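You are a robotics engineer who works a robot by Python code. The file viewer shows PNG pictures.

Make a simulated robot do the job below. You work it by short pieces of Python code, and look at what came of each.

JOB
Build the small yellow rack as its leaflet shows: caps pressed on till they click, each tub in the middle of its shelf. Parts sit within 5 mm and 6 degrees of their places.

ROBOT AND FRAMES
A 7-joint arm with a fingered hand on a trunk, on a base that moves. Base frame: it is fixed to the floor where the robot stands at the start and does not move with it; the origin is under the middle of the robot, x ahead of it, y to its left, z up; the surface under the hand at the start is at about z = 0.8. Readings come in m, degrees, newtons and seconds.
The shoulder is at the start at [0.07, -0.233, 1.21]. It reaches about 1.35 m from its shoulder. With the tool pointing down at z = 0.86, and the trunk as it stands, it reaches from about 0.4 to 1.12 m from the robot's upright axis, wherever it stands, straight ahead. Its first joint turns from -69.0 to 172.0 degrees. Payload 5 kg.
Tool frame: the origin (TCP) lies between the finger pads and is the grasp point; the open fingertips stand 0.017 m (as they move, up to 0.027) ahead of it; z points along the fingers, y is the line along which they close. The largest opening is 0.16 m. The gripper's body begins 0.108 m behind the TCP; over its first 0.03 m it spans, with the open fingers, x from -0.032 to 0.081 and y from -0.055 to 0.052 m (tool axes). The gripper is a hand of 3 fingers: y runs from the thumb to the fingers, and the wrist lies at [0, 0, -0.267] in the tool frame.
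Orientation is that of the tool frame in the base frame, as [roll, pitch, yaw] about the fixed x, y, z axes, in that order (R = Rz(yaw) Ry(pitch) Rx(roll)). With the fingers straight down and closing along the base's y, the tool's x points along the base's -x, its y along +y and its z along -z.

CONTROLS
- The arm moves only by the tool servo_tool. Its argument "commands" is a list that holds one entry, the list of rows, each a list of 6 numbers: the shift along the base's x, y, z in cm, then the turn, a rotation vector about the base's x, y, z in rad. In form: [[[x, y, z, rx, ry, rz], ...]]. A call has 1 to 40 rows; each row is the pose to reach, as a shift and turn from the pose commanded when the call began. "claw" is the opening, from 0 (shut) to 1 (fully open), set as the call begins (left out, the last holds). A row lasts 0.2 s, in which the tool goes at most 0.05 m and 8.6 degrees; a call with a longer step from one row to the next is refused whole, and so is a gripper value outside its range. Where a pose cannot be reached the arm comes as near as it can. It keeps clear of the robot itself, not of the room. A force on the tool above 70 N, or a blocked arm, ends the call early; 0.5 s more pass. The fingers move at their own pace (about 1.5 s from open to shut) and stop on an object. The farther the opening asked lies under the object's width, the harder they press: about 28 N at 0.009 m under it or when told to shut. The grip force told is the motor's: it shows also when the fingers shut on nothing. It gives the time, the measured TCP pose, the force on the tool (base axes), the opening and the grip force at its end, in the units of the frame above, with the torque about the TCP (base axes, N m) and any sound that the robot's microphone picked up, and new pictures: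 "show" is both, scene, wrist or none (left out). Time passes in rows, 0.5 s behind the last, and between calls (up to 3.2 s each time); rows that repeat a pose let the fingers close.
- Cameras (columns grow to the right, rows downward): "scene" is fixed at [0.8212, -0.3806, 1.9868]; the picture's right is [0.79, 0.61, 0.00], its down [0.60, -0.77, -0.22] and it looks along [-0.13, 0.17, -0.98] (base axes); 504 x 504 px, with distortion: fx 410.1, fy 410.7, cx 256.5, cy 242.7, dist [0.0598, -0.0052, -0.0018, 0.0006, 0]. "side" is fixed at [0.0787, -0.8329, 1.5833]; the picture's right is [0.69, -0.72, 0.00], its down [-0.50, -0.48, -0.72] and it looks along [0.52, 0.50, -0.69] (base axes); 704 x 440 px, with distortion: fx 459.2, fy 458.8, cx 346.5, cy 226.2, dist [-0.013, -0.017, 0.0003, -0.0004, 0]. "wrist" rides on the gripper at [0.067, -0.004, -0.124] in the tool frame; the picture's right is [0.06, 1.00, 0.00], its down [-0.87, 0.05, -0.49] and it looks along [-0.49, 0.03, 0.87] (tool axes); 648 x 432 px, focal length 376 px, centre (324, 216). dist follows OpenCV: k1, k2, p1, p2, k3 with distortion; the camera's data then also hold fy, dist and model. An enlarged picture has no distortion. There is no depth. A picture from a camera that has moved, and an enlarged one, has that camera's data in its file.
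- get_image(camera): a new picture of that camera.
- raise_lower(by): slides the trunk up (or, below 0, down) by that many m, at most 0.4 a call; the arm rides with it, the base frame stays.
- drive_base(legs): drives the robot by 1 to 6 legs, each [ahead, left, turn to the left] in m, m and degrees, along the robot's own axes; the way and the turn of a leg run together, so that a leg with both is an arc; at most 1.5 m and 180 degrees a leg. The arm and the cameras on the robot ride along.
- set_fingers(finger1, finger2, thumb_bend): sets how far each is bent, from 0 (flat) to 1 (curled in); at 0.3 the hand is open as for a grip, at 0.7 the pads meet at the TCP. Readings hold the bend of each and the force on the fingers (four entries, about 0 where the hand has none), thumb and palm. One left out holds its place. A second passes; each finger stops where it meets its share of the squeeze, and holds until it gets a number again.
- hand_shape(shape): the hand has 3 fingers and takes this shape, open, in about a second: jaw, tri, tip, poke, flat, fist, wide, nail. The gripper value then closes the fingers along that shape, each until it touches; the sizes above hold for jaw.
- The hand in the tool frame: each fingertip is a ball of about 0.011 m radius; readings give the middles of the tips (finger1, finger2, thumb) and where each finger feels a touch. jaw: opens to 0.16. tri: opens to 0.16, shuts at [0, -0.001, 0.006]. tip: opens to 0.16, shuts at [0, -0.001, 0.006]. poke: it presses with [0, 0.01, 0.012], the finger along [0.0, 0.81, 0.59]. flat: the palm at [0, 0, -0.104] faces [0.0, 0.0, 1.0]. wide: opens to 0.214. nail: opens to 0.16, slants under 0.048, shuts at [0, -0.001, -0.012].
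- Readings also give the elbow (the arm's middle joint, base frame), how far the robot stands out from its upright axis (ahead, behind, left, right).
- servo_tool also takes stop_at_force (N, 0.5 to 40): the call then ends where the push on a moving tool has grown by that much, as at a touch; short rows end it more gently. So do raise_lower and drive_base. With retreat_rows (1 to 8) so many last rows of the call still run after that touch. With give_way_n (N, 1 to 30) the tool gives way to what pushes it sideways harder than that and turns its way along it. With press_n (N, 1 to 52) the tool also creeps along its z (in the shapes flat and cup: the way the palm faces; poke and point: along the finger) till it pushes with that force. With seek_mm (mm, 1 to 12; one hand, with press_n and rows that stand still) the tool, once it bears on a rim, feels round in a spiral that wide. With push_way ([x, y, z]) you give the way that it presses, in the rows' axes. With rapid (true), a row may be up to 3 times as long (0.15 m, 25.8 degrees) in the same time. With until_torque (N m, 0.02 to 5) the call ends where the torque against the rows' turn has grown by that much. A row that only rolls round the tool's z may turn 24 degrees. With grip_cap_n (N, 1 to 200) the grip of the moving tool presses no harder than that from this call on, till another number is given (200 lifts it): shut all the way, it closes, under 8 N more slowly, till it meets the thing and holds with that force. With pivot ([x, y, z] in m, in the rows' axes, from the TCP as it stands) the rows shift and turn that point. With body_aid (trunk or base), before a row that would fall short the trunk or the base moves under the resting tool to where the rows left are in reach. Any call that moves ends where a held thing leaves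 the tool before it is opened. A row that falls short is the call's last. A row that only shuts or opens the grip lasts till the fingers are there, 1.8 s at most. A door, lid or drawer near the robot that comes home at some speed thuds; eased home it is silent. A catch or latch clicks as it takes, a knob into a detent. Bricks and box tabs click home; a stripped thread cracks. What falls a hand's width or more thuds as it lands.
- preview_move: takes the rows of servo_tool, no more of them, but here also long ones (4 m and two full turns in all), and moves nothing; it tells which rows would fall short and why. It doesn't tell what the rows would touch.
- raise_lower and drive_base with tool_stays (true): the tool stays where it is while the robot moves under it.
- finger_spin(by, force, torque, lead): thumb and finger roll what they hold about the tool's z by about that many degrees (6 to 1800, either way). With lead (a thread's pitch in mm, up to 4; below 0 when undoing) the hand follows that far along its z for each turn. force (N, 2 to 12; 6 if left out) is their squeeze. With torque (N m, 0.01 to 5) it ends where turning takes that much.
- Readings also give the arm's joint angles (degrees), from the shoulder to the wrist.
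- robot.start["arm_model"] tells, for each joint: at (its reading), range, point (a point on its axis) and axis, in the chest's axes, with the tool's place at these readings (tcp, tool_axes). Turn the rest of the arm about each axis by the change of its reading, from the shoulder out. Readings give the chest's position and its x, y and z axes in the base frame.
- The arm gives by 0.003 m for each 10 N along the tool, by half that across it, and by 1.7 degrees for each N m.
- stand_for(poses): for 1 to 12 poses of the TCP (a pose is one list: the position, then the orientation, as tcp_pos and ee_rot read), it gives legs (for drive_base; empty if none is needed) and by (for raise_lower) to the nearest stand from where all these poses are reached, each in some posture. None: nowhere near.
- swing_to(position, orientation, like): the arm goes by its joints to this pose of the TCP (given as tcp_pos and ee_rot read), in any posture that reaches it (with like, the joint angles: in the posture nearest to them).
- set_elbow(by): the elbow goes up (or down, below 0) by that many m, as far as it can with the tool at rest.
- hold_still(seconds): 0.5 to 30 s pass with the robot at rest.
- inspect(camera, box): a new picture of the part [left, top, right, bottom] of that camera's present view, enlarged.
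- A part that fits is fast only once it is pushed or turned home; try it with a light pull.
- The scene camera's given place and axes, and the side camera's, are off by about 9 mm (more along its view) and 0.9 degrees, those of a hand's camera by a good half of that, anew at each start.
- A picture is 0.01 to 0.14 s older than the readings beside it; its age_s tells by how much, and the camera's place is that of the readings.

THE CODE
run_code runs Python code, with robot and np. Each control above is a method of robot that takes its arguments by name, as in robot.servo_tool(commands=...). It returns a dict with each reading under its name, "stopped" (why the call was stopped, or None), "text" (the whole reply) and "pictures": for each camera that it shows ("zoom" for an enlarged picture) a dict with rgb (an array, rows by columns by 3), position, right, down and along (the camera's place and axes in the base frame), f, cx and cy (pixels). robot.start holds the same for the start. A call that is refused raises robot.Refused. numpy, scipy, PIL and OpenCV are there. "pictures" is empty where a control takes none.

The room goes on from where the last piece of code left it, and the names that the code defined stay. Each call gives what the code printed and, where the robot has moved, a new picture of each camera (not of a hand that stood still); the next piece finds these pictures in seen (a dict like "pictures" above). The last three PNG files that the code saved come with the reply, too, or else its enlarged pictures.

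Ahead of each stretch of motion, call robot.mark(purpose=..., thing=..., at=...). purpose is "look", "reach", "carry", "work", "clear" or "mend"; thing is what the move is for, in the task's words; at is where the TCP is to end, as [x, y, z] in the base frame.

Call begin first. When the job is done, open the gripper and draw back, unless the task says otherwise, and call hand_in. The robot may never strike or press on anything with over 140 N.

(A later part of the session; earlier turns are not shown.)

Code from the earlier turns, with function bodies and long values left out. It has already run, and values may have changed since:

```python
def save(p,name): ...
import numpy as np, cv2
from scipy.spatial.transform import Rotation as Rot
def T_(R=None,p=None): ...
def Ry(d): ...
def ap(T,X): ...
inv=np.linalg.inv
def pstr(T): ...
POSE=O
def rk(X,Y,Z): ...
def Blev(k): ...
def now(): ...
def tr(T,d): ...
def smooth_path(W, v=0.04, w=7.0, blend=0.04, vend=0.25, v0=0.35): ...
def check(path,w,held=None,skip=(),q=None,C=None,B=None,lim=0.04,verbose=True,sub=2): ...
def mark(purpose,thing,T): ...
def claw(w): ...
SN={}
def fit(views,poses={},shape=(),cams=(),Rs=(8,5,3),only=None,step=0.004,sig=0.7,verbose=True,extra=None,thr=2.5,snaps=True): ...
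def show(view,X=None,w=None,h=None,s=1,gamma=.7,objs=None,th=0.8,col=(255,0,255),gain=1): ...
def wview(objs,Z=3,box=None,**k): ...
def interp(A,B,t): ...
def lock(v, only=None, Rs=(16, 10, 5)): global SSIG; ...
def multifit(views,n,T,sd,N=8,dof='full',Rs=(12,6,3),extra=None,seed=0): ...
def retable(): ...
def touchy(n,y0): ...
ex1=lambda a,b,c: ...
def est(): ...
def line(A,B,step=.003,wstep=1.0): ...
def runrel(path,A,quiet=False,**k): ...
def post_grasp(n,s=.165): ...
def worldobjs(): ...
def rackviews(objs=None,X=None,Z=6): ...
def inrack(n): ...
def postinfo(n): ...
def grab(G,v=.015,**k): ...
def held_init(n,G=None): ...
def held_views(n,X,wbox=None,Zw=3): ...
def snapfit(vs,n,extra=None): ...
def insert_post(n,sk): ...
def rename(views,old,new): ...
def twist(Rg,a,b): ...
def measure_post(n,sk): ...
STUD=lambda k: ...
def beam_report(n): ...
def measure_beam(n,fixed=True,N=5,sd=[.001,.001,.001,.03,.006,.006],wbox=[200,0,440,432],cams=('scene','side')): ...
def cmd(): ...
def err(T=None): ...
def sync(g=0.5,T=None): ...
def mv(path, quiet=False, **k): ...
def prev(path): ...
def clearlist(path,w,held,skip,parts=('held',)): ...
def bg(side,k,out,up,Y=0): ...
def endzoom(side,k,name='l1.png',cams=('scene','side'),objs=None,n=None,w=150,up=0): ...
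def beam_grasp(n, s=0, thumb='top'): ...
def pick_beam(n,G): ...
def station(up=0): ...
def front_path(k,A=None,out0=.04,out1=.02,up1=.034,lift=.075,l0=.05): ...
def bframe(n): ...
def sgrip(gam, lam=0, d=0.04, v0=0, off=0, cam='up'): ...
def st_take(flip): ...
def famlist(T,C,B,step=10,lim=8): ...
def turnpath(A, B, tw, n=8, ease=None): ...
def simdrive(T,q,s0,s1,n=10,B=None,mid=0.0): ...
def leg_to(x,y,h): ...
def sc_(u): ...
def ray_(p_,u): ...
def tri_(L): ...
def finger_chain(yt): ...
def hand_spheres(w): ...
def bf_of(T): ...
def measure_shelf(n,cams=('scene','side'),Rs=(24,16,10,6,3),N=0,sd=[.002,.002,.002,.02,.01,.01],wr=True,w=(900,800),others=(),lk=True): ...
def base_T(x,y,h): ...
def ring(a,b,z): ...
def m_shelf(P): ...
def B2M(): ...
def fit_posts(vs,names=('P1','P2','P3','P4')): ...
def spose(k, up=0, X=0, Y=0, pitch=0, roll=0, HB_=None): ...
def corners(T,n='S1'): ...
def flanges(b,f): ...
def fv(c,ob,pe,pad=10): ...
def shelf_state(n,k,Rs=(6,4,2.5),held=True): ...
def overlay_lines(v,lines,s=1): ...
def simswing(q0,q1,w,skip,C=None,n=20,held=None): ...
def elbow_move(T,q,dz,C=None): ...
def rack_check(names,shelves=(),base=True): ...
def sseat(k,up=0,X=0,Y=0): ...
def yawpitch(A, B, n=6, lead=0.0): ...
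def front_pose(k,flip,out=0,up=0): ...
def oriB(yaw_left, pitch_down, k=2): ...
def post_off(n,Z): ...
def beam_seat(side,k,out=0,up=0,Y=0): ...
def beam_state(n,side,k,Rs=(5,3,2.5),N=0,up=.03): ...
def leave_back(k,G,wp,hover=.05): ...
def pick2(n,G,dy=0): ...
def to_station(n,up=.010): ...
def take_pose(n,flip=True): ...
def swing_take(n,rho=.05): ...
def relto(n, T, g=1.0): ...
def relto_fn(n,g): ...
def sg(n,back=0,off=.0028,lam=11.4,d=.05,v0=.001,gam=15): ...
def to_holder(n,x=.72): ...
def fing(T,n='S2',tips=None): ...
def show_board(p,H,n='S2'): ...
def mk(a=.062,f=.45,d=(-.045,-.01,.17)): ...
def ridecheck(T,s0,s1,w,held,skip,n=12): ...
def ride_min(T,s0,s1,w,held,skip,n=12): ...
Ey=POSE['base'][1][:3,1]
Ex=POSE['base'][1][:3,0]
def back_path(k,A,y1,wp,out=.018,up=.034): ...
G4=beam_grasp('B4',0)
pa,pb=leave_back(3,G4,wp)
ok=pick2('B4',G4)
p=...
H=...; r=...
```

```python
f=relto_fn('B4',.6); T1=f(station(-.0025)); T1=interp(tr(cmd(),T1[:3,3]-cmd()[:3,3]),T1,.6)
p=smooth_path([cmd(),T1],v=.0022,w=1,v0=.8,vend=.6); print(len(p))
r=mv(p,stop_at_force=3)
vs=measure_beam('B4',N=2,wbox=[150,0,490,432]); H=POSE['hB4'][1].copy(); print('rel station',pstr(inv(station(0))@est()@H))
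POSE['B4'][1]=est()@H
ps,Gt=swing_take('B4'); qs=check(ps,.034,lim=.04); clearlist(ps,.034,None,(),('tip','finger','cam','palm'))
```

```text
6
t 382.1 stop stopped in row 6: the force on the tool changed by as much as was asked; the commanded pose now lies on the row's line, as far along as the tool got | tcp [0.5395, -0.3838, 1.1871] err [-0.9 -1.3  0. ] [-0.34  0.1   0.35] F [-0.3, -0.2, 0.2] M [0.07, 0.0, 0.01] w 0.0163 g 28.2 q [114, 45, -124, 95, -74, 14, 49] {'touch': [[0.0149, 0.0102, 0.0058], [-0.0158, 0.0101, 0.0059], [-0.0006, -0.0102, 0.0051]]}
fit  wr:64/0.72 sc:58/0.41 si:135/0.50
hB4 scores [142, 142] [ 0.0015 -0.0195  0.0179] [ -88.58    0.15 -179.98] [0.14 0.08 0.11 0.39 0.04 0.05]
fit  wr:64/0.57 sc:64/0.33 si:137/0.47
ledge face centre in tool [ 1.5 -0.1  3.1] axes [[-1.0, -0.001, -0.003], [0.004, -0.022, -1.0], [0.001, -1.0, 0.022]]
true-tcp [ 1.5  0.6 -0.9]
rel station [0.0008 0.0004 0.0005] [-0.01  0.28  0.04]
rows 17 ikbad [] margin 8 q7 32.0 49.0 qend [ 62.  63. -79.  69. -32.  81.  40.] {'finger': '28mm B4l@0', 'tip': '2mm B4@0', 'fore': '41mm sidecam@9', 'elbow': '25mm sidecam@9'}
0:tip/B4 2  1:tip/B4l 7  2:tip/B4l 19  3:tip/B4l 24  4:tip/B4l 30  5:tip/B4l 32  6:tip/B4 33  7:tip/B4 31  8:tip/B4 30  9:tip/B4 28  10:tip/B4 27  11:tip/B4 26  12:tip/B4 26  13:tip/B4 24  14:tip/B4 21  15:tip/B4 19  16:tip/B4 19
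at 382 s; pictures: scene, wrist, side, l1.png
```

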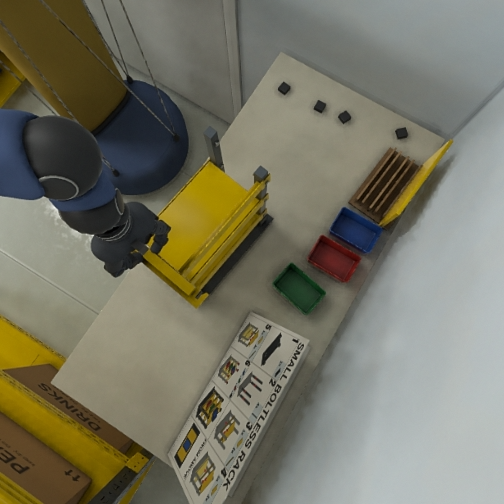

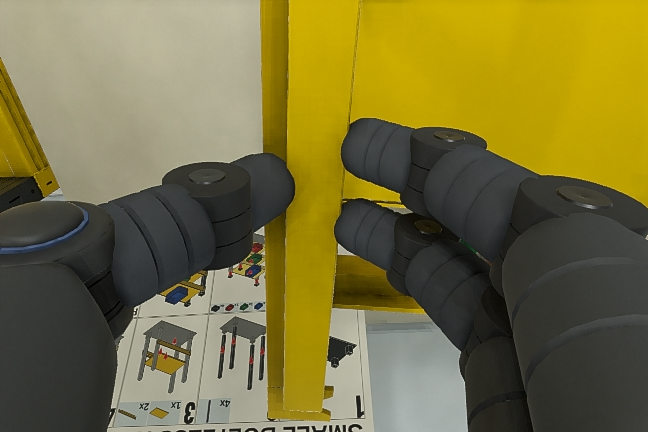

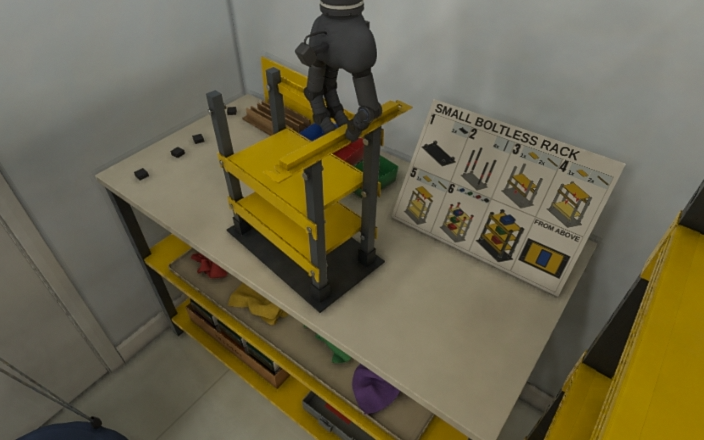

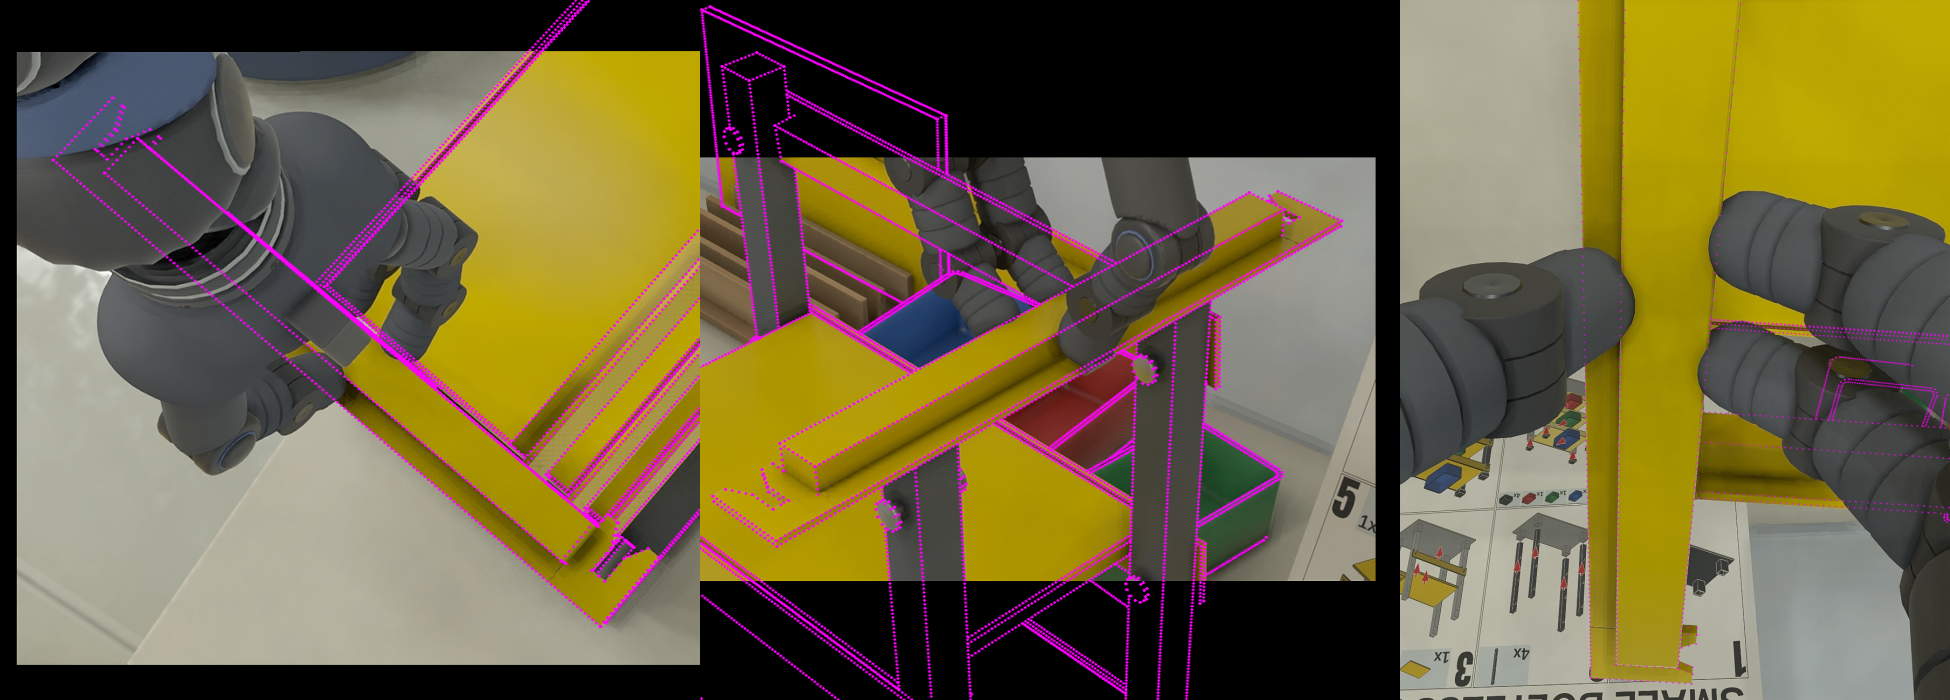

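```python
mark('reach','front beam for level 3',Gt)
if prev(ps):
    r=mv(ps,claw=claw(.034)); print(r['finger forces'],r['elbow'])
    b4=POSE['B4'][1].copy(); ob=worldobjs(); pe=ap(b4,[[x,0,z] for x in(-.16,.16) for z in(0,-.04)])
    vw=wview(ob,Z=2); lock(vw,[a for a in ob if a!='B4']); v2=[fv(c,ob,pe) for c in('scene','side')]
    fit(v2+[vw],{'B4':'full'},only=['B4','P1','P3','B3'],Rs=(5,3,2.5)); print('B4 moved',pstr(inv(b4)@POSE['B4'][1]),'rel station',pstr(inv(station(0))@POSE['B4'][1]))
    print('est-cmd',((est()[:3,3]-cmd()[:3,3])*1000).round(1))
    save(np.hstack([show(v2[0],pe.mean(0),1000,1000,.66)[:660,:660],show(vw,w=990)[:660]]),'l1.png')
```

```text
preview: every row is in reach
t 386.9 stop None | tcp [0.5379, -0.4313, 1.1759] err [-0.5 -0.1 -0.4] [ 0.01 -0.16 -0.1 ] F [0.4, -0.4, -0.1] M [0.0, 0.02, 0.02] w 0.035 g 0.0 q [63, 64, -82, 71, -21, 81, 49] {}
[0.0, 0.1, 0.0, 0.1, 0.0, 0.0] [0.0582, -0.7223, 1.3883]
fit  wr:179/0.26
snap [-0.7082 -0.6734  1.2171] [-0.1672  0.1517  0.0123]
fit  sc:245/0.45 si:252/0.48 wr:162/0.36
B4 moved [-0.0004 -0.0001 -0.0002] [ 0.42 -0.    0.  ] rel station [0.0004 0.0003 0.0003] [0.41 0.27 0.04]
est-cmd [-0.4 -0.8 -0.3]
at 387 s; pictures: scene, wrist, side, l1.png
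```

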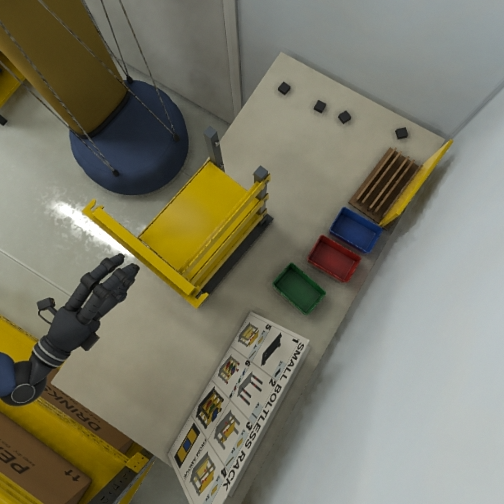

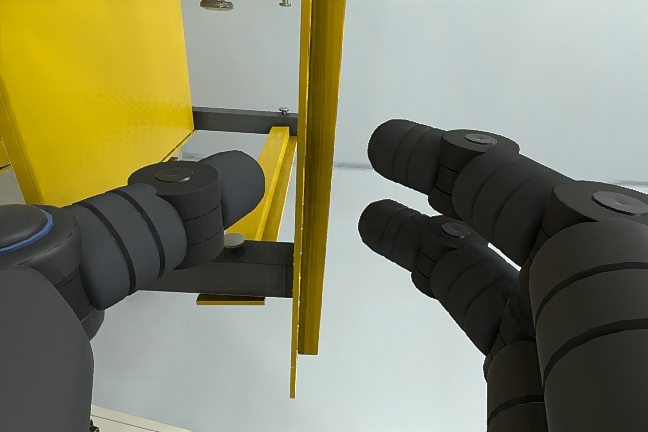

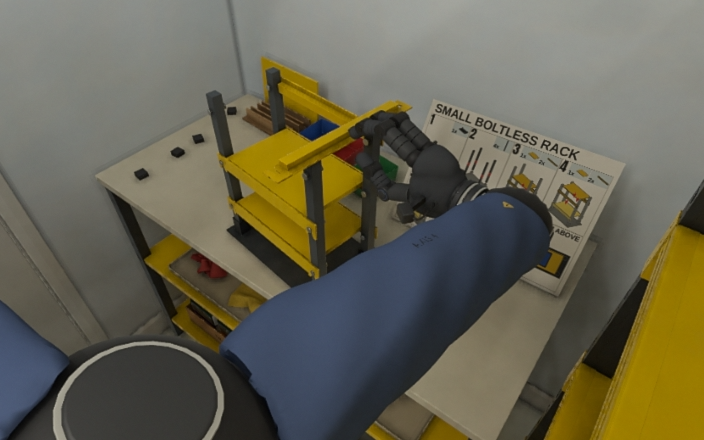

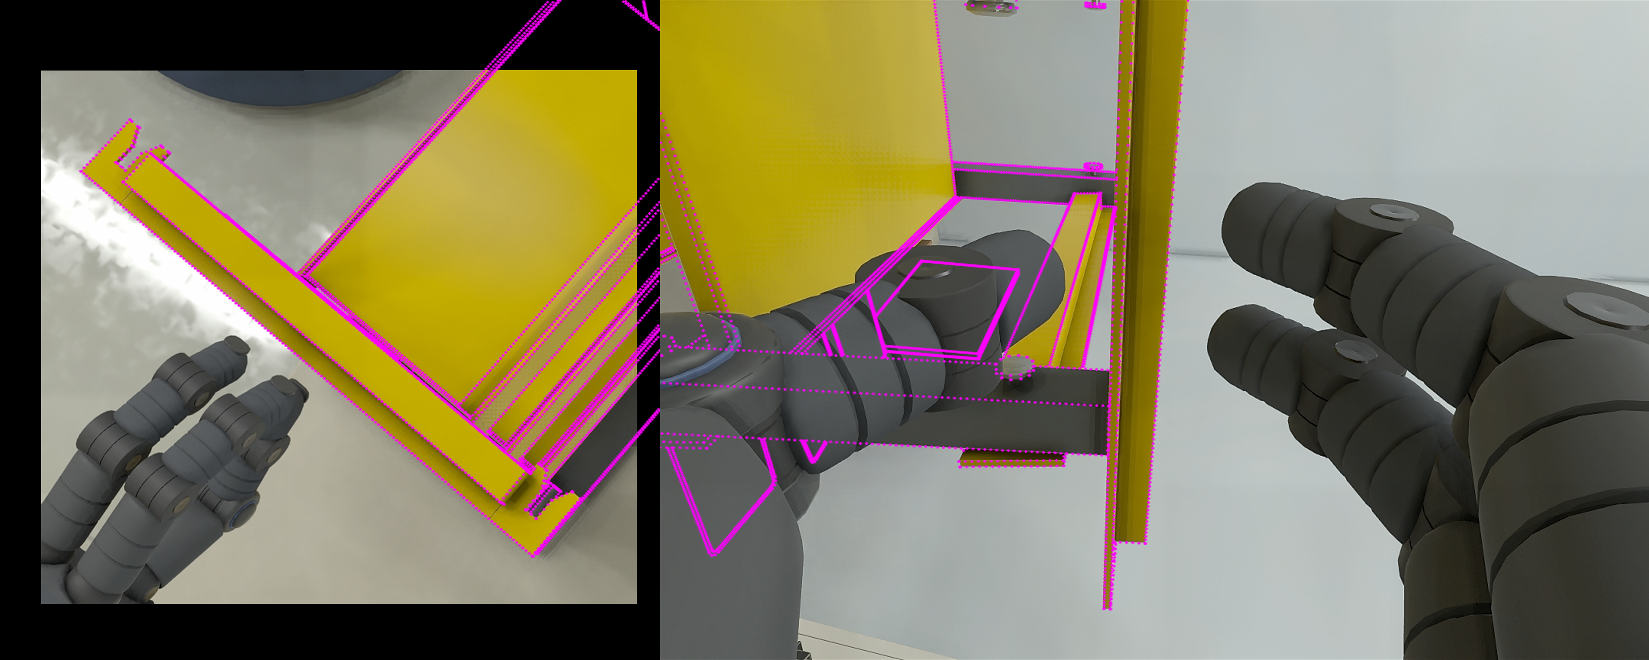

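```python
POSE['B4'][1]=station(0)@T_(Ry(.2),[.0004,0,.0003])
Gt=take_pose('B4'); p=smooth_path([cmd(),Gt],v=.013,w=2,v0=.5,vend=.25)
r=mv(p+[p[-1]]); print(r['finger forces'])
if not r['stopped'] and max(r['finger forces'])<.6:
    r=mv([cmd()]*5,claw=0); print(r['finger forces'],r['fingertips'])
    held_init('B4'); vs=measure_beam('B4',N=4,wbox=[150,0,490,432]); H=POSE['hB4'][1].copy(); print(pstr(H),'B1 was',pstr(POSE['hB1'][1]))
    W=front_path(3); p=smooth_path(W,v=.035,w=6,blend=.025,v0=.2,vend=.2); qs=check(p,.011,held=('beam',H),skip=('B4',),lim=.05); clearlist(p,.011,('beam',H),('B4',)); print([w_[:3,3].round(3).tolist() for w_ in W])
```

```text
t 388.1 stop None | tcp [0.5389, -0.3879, 1.1751] err [-0.1  1.1 -0.8] [-0.   -0.1   0.08] F [0.0, -0.6, 0.2] M [-0.01, 0.01, -0.01] w 0.035 g 0.1 q [60, 63, -78, 75, -21, 76, 50] {}
[0.0, 0.1, 0.0, 0.0, 0.0, 0.0]
t 390.5 stop None | tcp [0.5392, -0.3882, 1.1756] err [ 0.2  0.8 -0.3] [ 0.1  -0.1  -0.02] F [-0.3, 0.8, 1.5] M [0.0, 0.03, 0.03] w 0.0111 g 28.0 q [60, 63, -78, 75, -21, 76, 50] {'mean force': [-0.11, 0.19, 0.86], 'touch': [[0.0157, 0.0093, 0.0067], [-0.0149, 0.0091, 0.0054], [0.0004, -0.0069, 0.0039]]}
[13.1, 13.1, 0.1, 0.0, 24.9, 0.1] [[0.0146, 0.0176, 0.0059], [-0.0148, 0.0169, 0.0061], [0.0, -0.0153, 0.0042]]
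fit  wr:49/0.91 sc:113/0.34 si:122/0.43
hB4 scores [185, 180, 180, 178] [ 0.0005 -0.0062 -0.0148] [ 179.2    -0.12 -179.92] [0.09 0.08 0.07 0.31 0.04 0.04]
fit  wr:48/0.20 sc:114/0.34 si:122/0.43
ledge face centre in tool [0.6 8.4 5.2] axes [[-1.0, -0.002, 0.002], [-0.002, 1.0, 0.012], [-0.002, 0.012, -1.0]]
true-tcp [ 0.4 -0.8 -0.8]
[ 0.0006 -0.0061 -0.0149] [ 179.3    -0.13 -179.88] B1 was [ 0.0008 -0.0059 -0.013 ] [177.5    0.47 179.4 ]
rows 27 ikbad [] margin 1 q7 50.0 160.0 qend [ 106.   43. -111.  112.  -77.    7.  159.] {'fore': '75mm sidecam@15', 'elbow': '59mm sidecam@15', 'finger': '41mm P1@7', 'tip': '43mm P3s2@0', 'held': '10mm P2@26'}
0:held/P3 13  1:held/P3 37  2:held/P3 54  3:held/P3 60  4:held/P3 65  5:held/P3 70  6:held/P3 67  7:held/P3 63  8:held/P3 61  9:held/P3 59  10:held/P3 56  11:held/P3 55  12:held/P3 57  13:held/P3 58  14:held/P3 63  15:held/P1 64  16:held/P1 60  17:held/P1 54  18:held/P1 46  19:held/P1 43  20:held/P1 42  21:held/P1 41  22:held/P1 46  23:held/P1 51  24:held/P2 29  25:held/P2 15  26:held/P2 10
[[0.539, -0.389, 1.176], [0.539, -0.389, 1.226], [0.52, -0.364, 1.247], [0.501, -0.34, 1.244], [0.482, -0.315, 1.24], [0.463, -0.291, 1.236], [0.444, -0.266, 1.232], [0.425, -0.241, 1.229], [0.425, -0.241, 1.212], [0.445, -0.242, 1.172]]
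at 391 s; pictures: scene, wrist, side, l1.png
```

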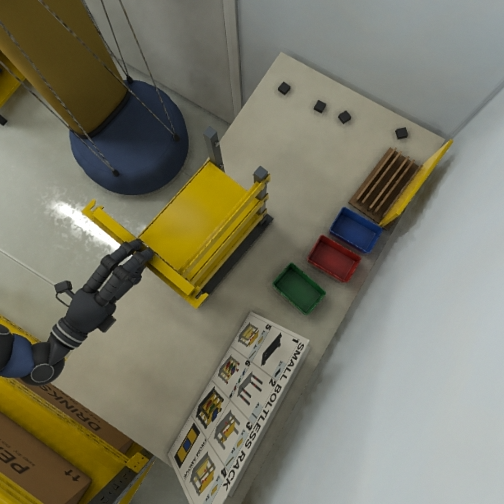

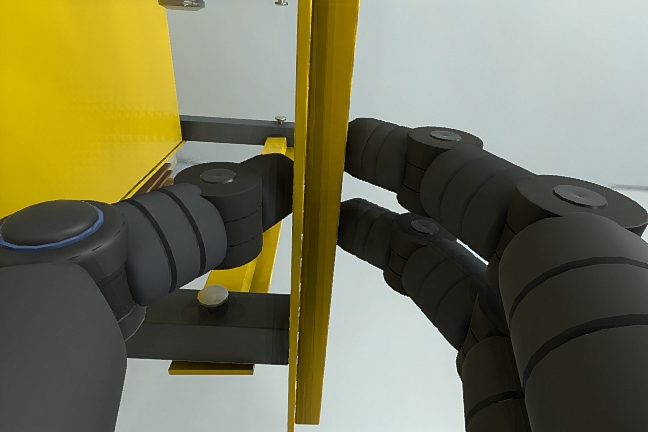

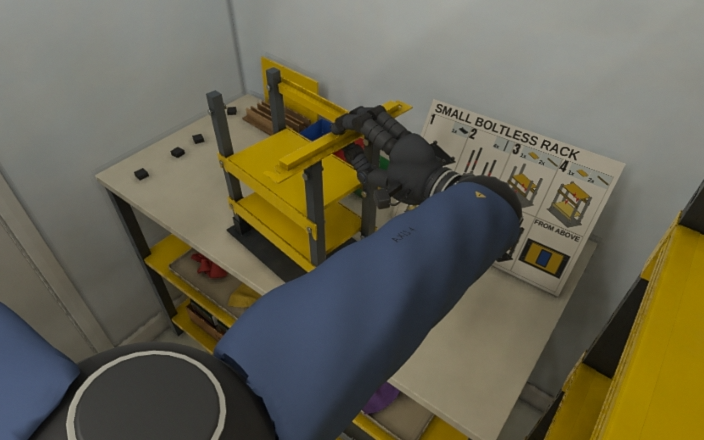

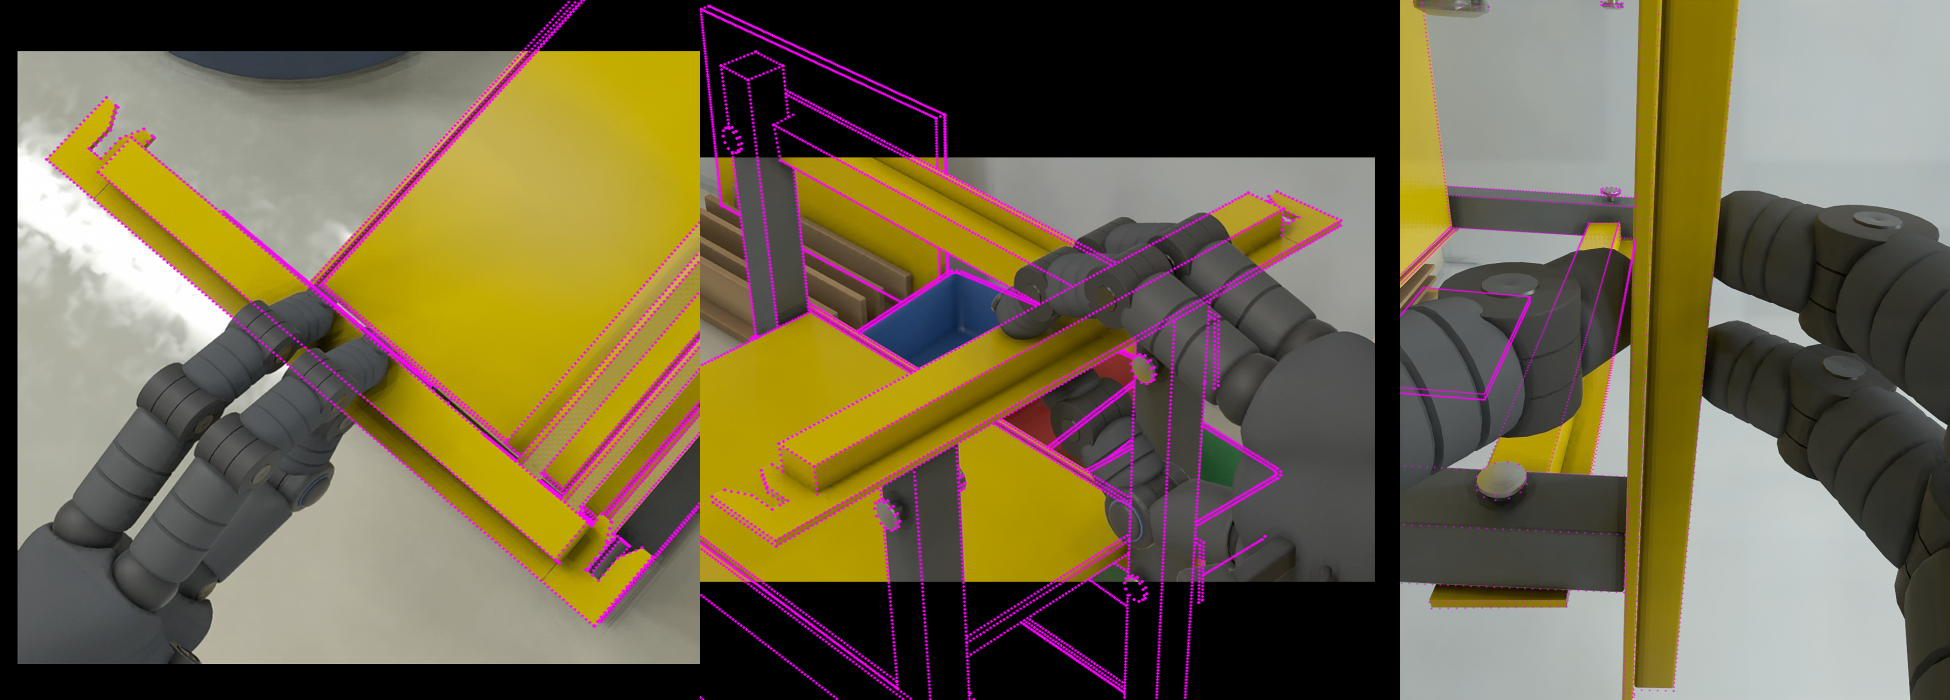

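```python
mark('carry','front beam for level 3',bg('front',3,0,0))
if prev(p):
    r=mv(p); print(r['finger forces'],r['elbow'])
    if not r['stopped']: vs=beam_state('B4','front',3,N=4)
```

```text
preview: every row is in reach
t 396.4 stop None | tcp [0.4441, -0.2423, 1.17] err [-0.5 -0.3 -1.7] [0.03 0.2  0.21] F [0.4, -0.4, -1.9] M [-0.02, -0.01, 0.0] w 0.011 g 28.1 q [111, 43, -117, 113, -73, 9, 160] {'touch': [[0.0157, 0.0091, 0.0056], [-0.0148, 0.0089, 0.0054], [-0.0001, -0.007, 0.0048]]}
[13.1, 13.2, 0.0, 0.1, 26.2, 0.1] [0.22, -0.5845, 1.6531]
fit  wr:90/0.34
snap [-0.8986 -2.616  -1.167 ] [ 0.2709 -0.1552  0.217 ]
fit  sc:124/0.39 si:114/0.58 wr:36/0.98
hB4 scores [182, 182, 181, 111] [ 0.0036 -0.0053 -0.0162] [ 178.34   -0.01 -179.68] [0.1  0.06 0.12 0.26 0.07 0.03]
fit  sc:124/0.31 si:114/0.68 wr:50/0.48
in hand [ 0.001  -0.0058 -0.015 ] [ 178.28   -0.31 -179.89] est-cmd [-0.1 -0.9 -1.6]
rel seat [ 0.0005 -0.0197  0.0326] [-1.28  0.22  0.23]
at 396 s; pictures: scene, wrist, side, l1.png
```

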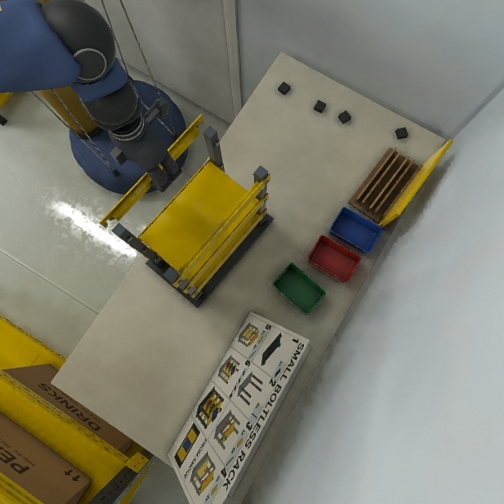

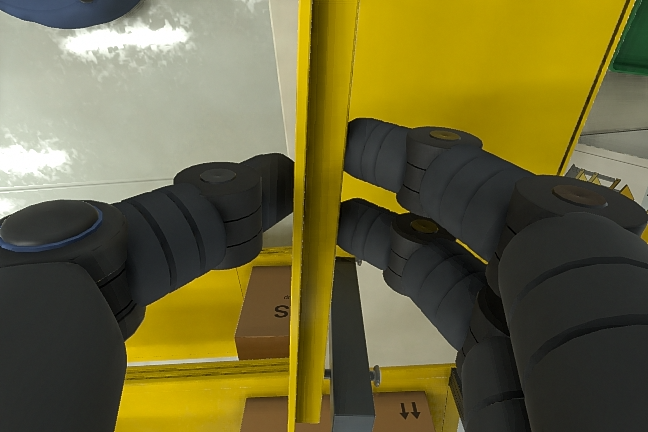

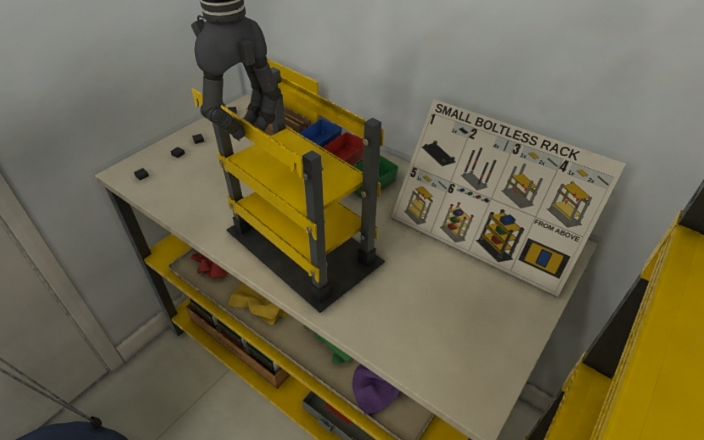

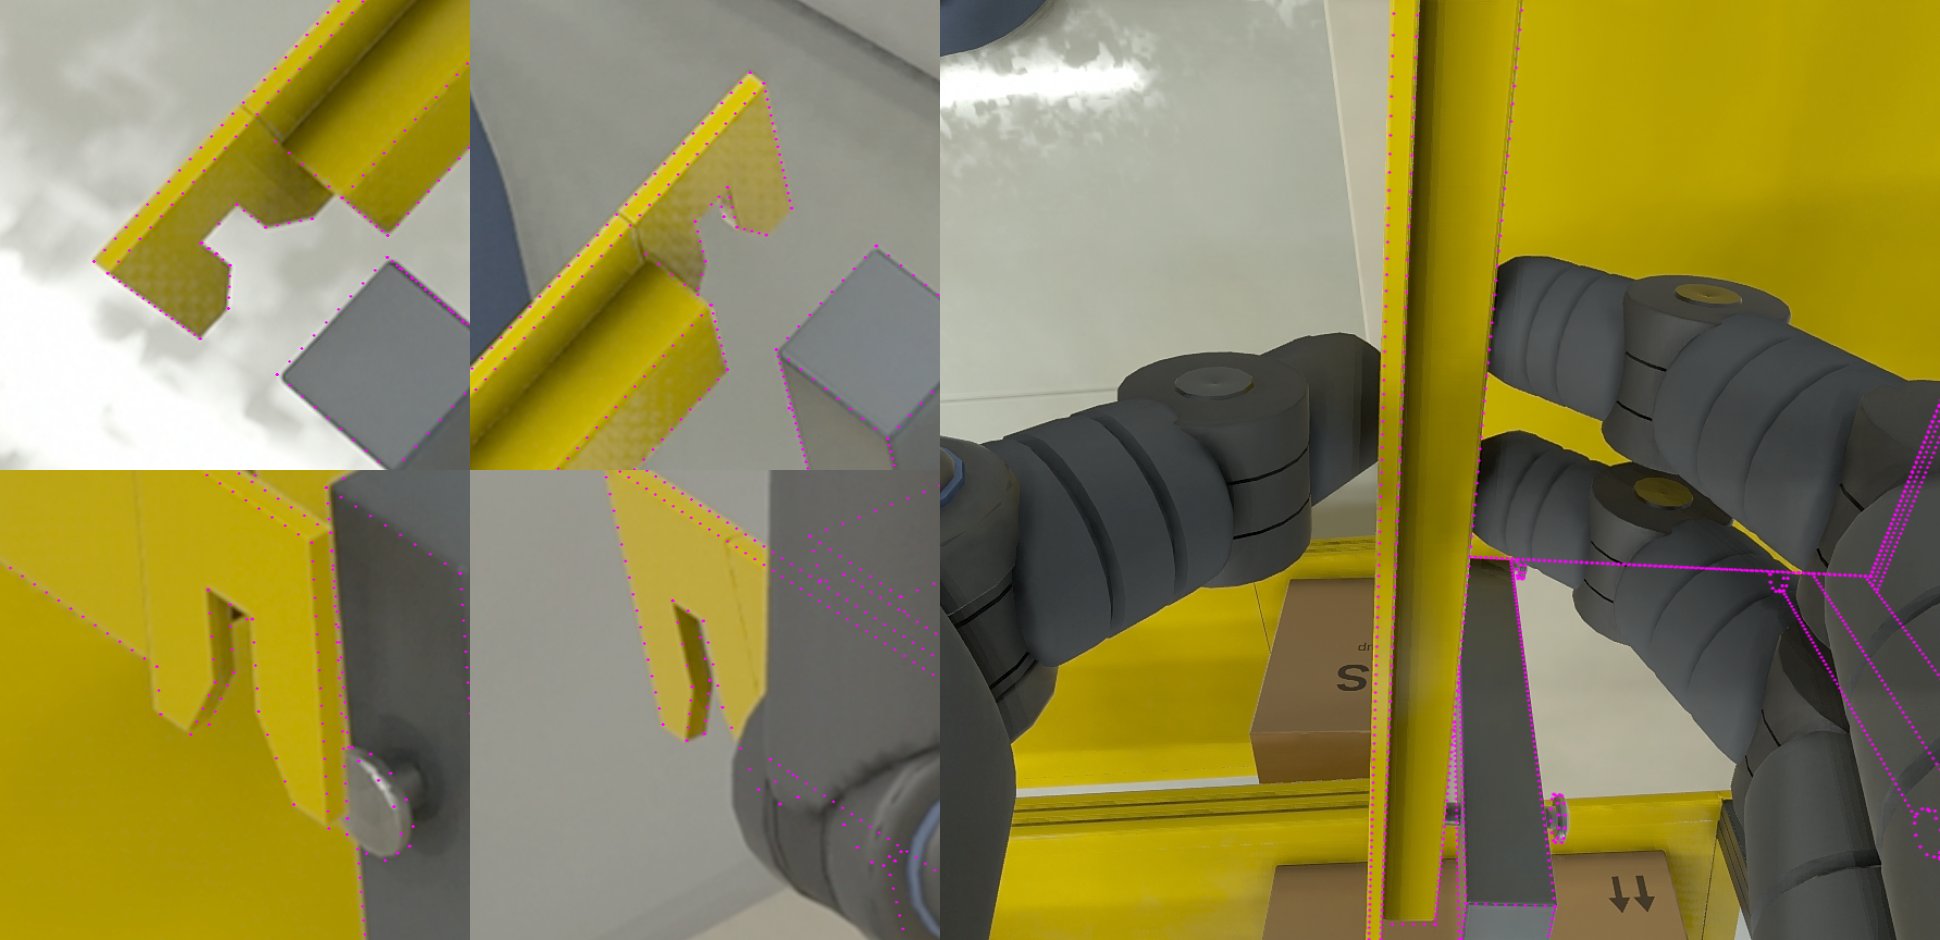

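```python
pe=np.array([rk(x,y,z) for x in(-.1,-.05) for y in(-.16,.16) for z in(.22,.38)]); ob=[a for a in worldobjs() if a!='B4']+['hB4']
v2=[fv(c,ob,pe,6) for c in('scene','side')]; fit_posts(v2,('P1','P2'))
f=relto_fn('B4',.6)
T1=f(beam_seat('front',3,.0002,.031)); p=smooth_path([cmd(),T1],v=.004,w=1,v0=.5,vend=.4); print(len(p))
r=mv(p+[p[-1]],stop_at_force=4); vs=beam_state('B4','front',3)
```

```text
fit  sc:207/0.52 si:172/0.49
P1 offset at Z= {110: [-0.2, 0.1], 230: [-0.5, 0.1], 367: [-0.8, 0.2]}
P2 offset at Z= {110: [-0.2, 0.3], 230: [-0.6, 0.2], 367: [-1.0, 0.1]}
7
t 398.1 stop None | tcp [0.4636, -0.2412, 1.17] err [-0.6  1.2  0.3] [0.23 0.07 0.27] F [-0.1, 0.6, -1.1] M [-0.02, -0.02, -0.01] w 0.011 g 27.7 q [111, 42, -117, 111, -72, 8, 159] {'touch': [[0.0151, 0.0099, 0.0066], [-0.015, 0.0087, 0.0056], [-0.0003, -0.0074, 0.0047]]}
fit  wr:85/0.34
snap [-0.2722 -3.4159  1.3186] [ 1.05    0.5373 -0.1429]
fit  sc:108/0.34 si:52/1.18 wr:44/1.02
in hand [-0.0021 -0.0058 -0.0164] [ 178.24   -1.11 -179.4 ] est-cmd [ 0.2  1.2 -0. ]
rel seat [ 0.0014 -0.0003  0.0334] [ 0.08  0.99 -0.34]
at 398 s; pictures: scene, wrist, side, l1.png
```

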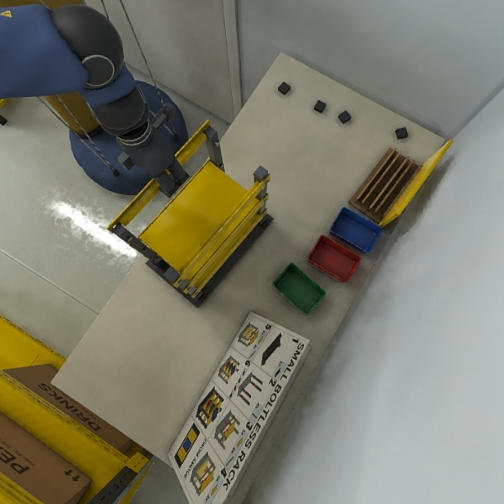

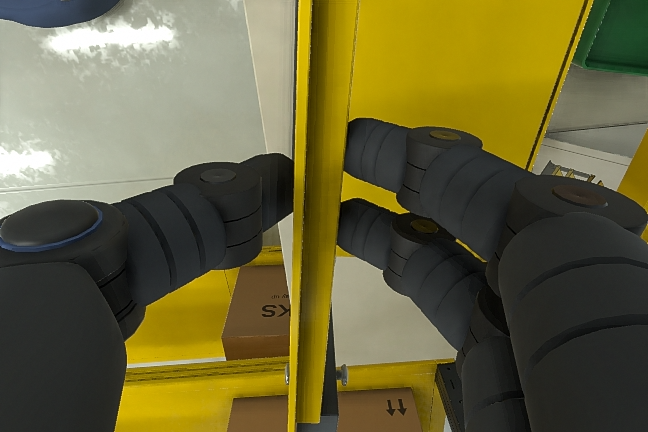

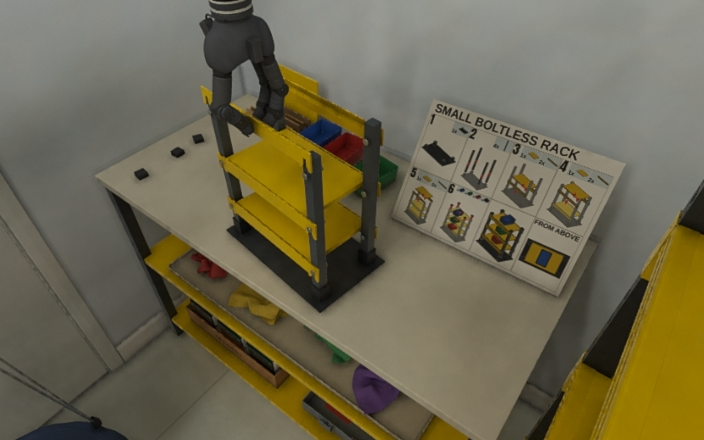

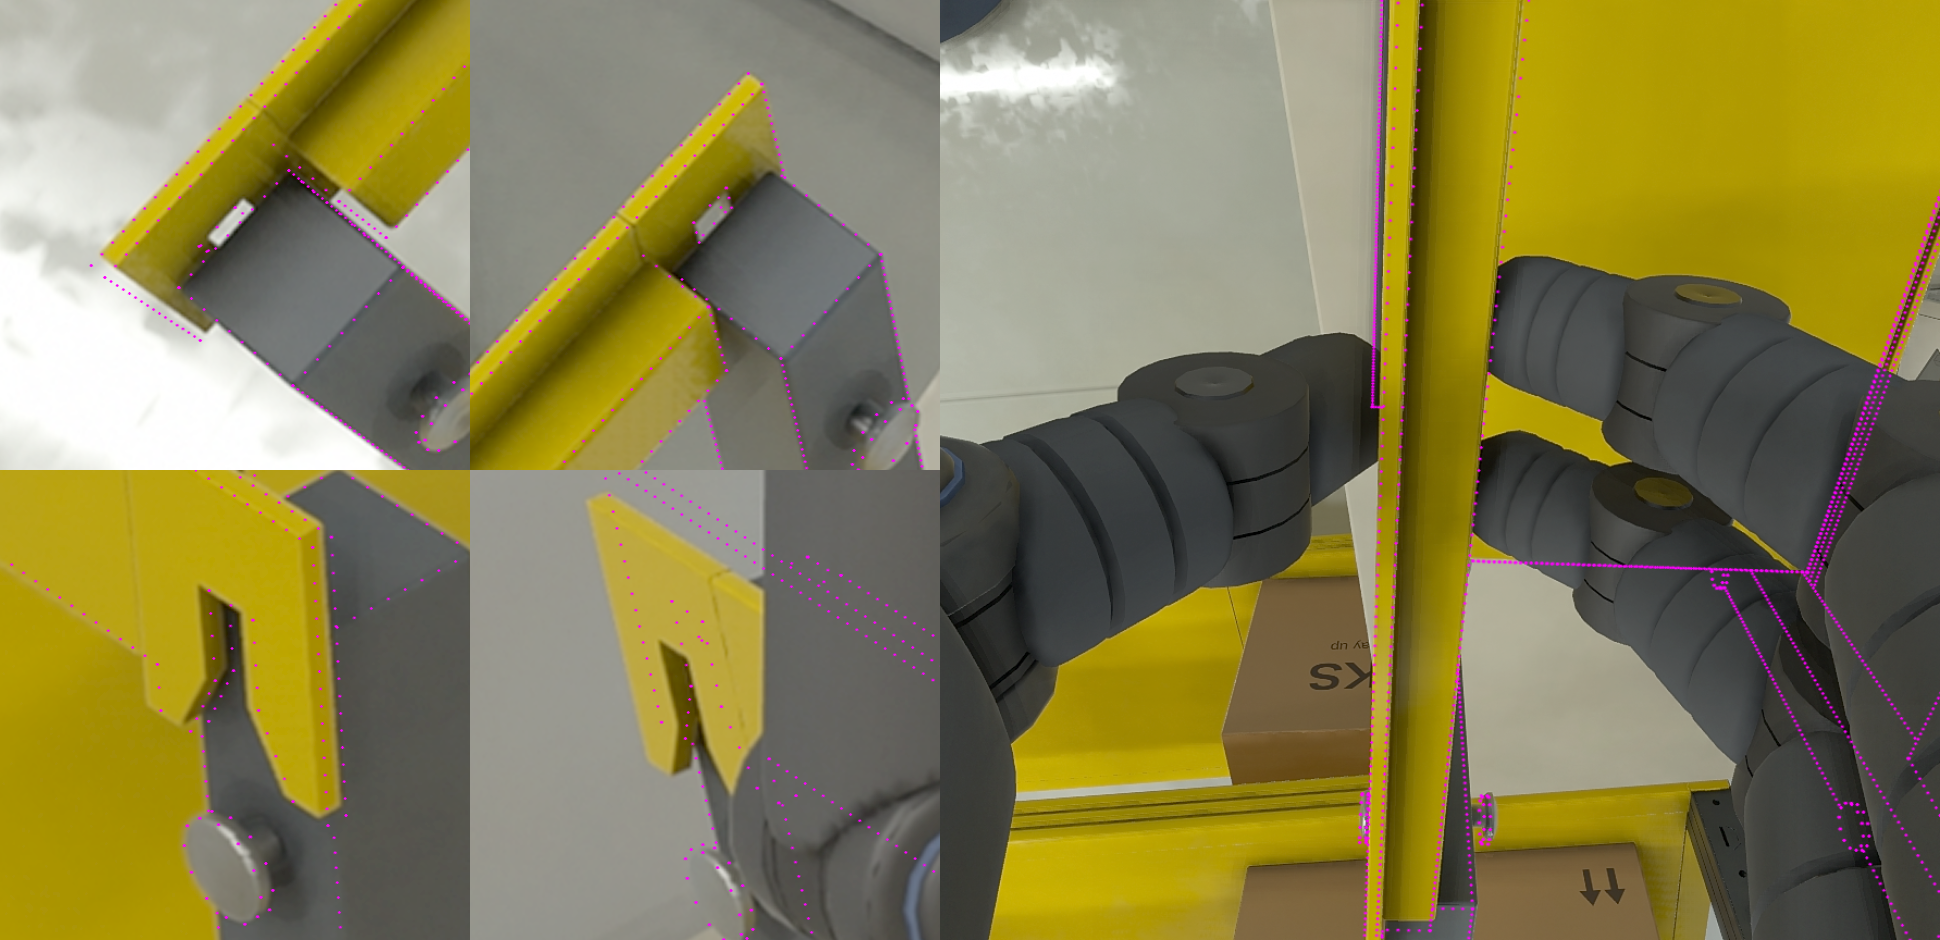

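```python
def beam_fixed(n,side,k,Hinit,vs):
    nm='h'+n; POSE[nm][1]=Hinit.copy(); s=SN[vs[0]['snap']]; s['d'][:]=0
    fit(vs[:2],{nm:'full'},only=[nm],Rs=(6,4,3,2.5),snaps=False); Tw=est()@POSE[nm][1]
    print('in hand',pstr(POSE[nm][1]),'rel seat',pstr(inv(beam_seat(side,k))@Tw))
    for g in(1,-1): print(' hook tip',(ap(inv(beam_seat(side,k))@Tw,[g*.14,0,-.036])*1000).round(1))
    ims=[np.hstack([show(v,ap(Tw,[g*.14,0,-.028]),190,190,2.5,gamma=.6)[:470,:470] for g in(1,-1)]) for v in vs[:2]]
    save(np.hstack(ims),'l1.png')
Hk=T_(Rot.from_euler('xyz',[178.28,-.31,-179.89],degrees=True).as_matrix(),[.001,-.0058,-.015])
beam_fixed('B4','front',3,Hk,vs)
```

```text
fit  sc:91/0.36 si:84/0.71
in hand [-0.0003 -0.0059 -0.0162] [ 175.24   -0.09 -179.83] rel seat [-0.0004 -0.0004  0.0332] [-2.92 -0.05  0.09]
 hook tip [139.7  -2.   -2.6]
 hook tip [-140.3   -2.5   -2.8]
at 398 s; pictures: l1.png
```

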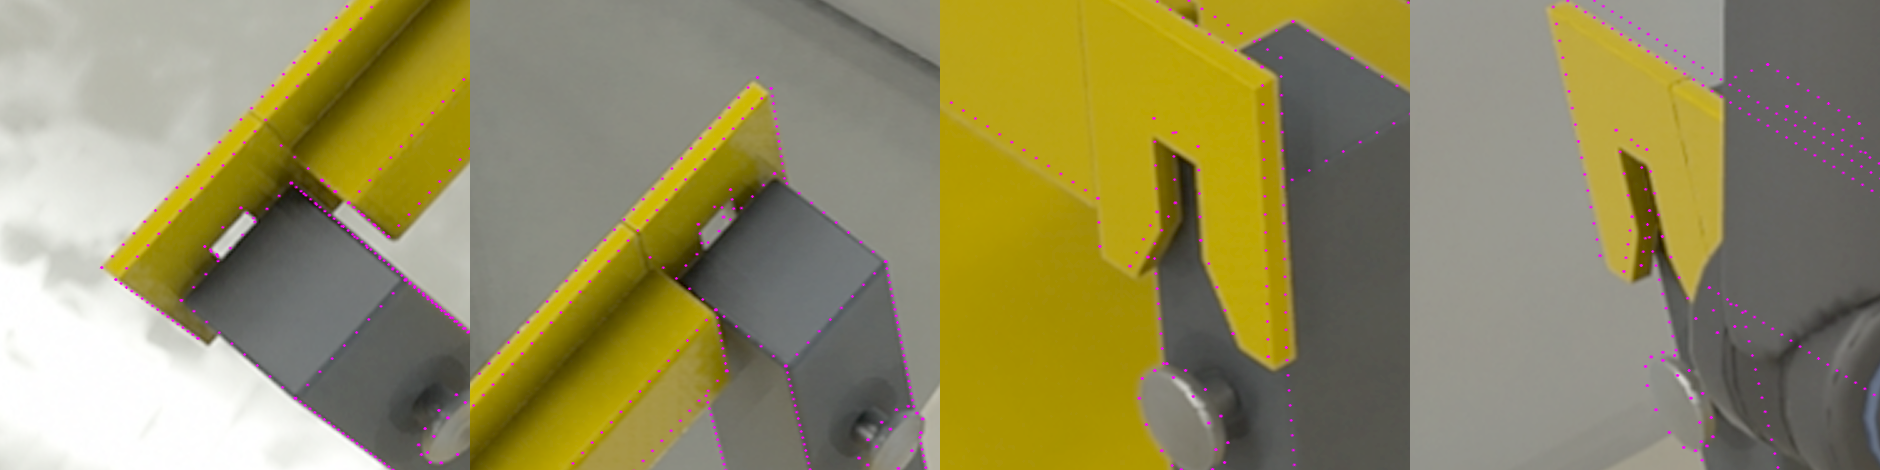

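```python
def beam_multi(n,side,k,Hinit,vs,N=10,seed=0):
    nm='h'+n; s=SN[vs[0]['snap']]; s['d'][:]=0; rg=np.random.default_rng(seed); out=[]; Tn=est()
    for i in range(N):
        POSE[nm][1]=inv(Tn)@tr(Tn@Hinit,rg.normal(size=3)*[.0007,.001,.0015]*(i>0))
        f=fit(vs[:2],{nm:'full'},only=[nm],Rs=(4,3,2.5),snaps=False,verbose=False); e=np.concatenate(f['r']); out.append(((np.abs(e)<.6).sum(),POSE[nm][1].copy()))
    out.sort(key=lambda a:-a[0]); print([o[0] for o in out]); POSE[nm][1]=out[0][1]; Tw=est()@POSE[nm][1]
    print('in hand',pstr(POSE[nm][1]),'rel seat',pstr(inv(beam_seat(side,k))@Tw))
    for g in(1,-1): print(' hook tip',(ap(inv(beam_seat(side,k))@Tw,[g*.14,0,-.036])*1000).round(1))
    ims=[np.hstack([show(v,ap(Tw,[g*.14,0,-.028]),190,190,2.5,gamma=.6)[:470,:470] for g in(1,-1)]) for v in vs[:2]]
    save(np.hstack(ims),'l1.png')
beam_multi('B4','front',3,Hk,vs)
```

```text
[np.int64(135), np.int64(133), np.int64(133), np.int64(130), np.int64(99), np.int64(94), np.int64(94), np.int64(87), np.int64(81), np.int64(67)]
in hand [-0.0002 -0.0069 -0.0139] [ 178.22   -0.13 -179.84] rel seat [-0.0004 -0.0014  0.0309] [ 0.06 -0.    0.1 ]
 hook tip [139.6  -1.1  -5.1]
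 hook tip [-140.4   -1.6   -5.1]
at 398 s; pictures: l1.png
```

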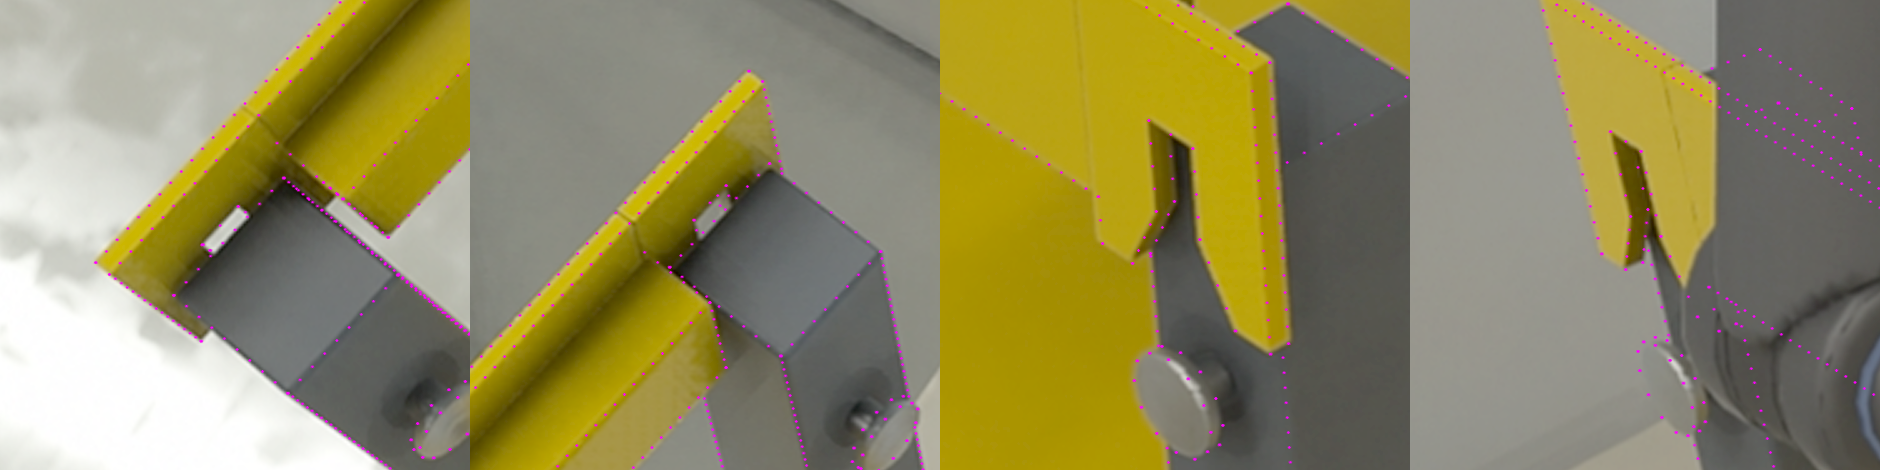

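```python
A=cmd(); d=.0014*Ex-.0003*Ey
p=[tr(A,d*.7+[0,0,-.0005]),tr(A,d+[0,0,-.002])]; p+=smooth_path([p[-1],tr(A,d+.0002*Ex+[0,0,-.0328])],v=.004,w=1,v0=.6,vend=.4); print(len(p))
r=mv(p,stop_at_force=5)
pe=ap(now()@POSE['hB4'][1],[[x,y,z] for x in(-.16,.16) for y,z in((0,0),(.03,-.07),(.03,.02))]); vs=[fv(c,ob,pe) for c in('scene','side')]
beam_multi('B4','front',3,POSE['hB4'][1].copy(),vs,N=8); fit_posts(vs,('P1','P2'))
```

```text
11
t 401.2 stop stopped in row 11: the force on the tool changed by as much as was asked; the commanded pose now lies on the row's line, as far along as the tool got | tcp [0.4648, -0.2432, 1.1382] err [-1.  -0.4 -0. ] [0.23 0.07 0.27] F [0.3, -0.2, -1.3] M [0.01, -0.05, 0.01] w 0.0111 g 27.7 q [109, 42, -118, 110, -71, 6, 158] {'touch': [[0.0153, 0.0093, 0.0054], [-0.0153, 0.009, 0.0058], [-0.0006, -0.0067, 0.0052]]}
[np.int64(110), np.int64(86), np.int64(86), np.int64(84), np.int64(81), np.int64(76), np.int64(74), np.int64(41)]
in hand [ 0.0012 -0.0053 -0.0147] [ 177.87   -0.12 -179.76] rel seat [0.0001 0.0008 0.0002] [-0.33  0.02  0.01]
 hook tip [140.1   0.6 -35.8]
 hook tip [-139.9    0.5  -35.7]
fit  sc:195/0.55 si:152/0.43
P1 offset at Z= {110: [0.1, 0.0], 230: [0.2, 0.1], 367: [0.3, 0.1]}
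P2 offset at Z= {110: [0.0, 0.2], 230: [0.0, 0.1], 367: [0.0, 0.0]}
at 401 s; pictures: scene, wrist, side, l1.png
```

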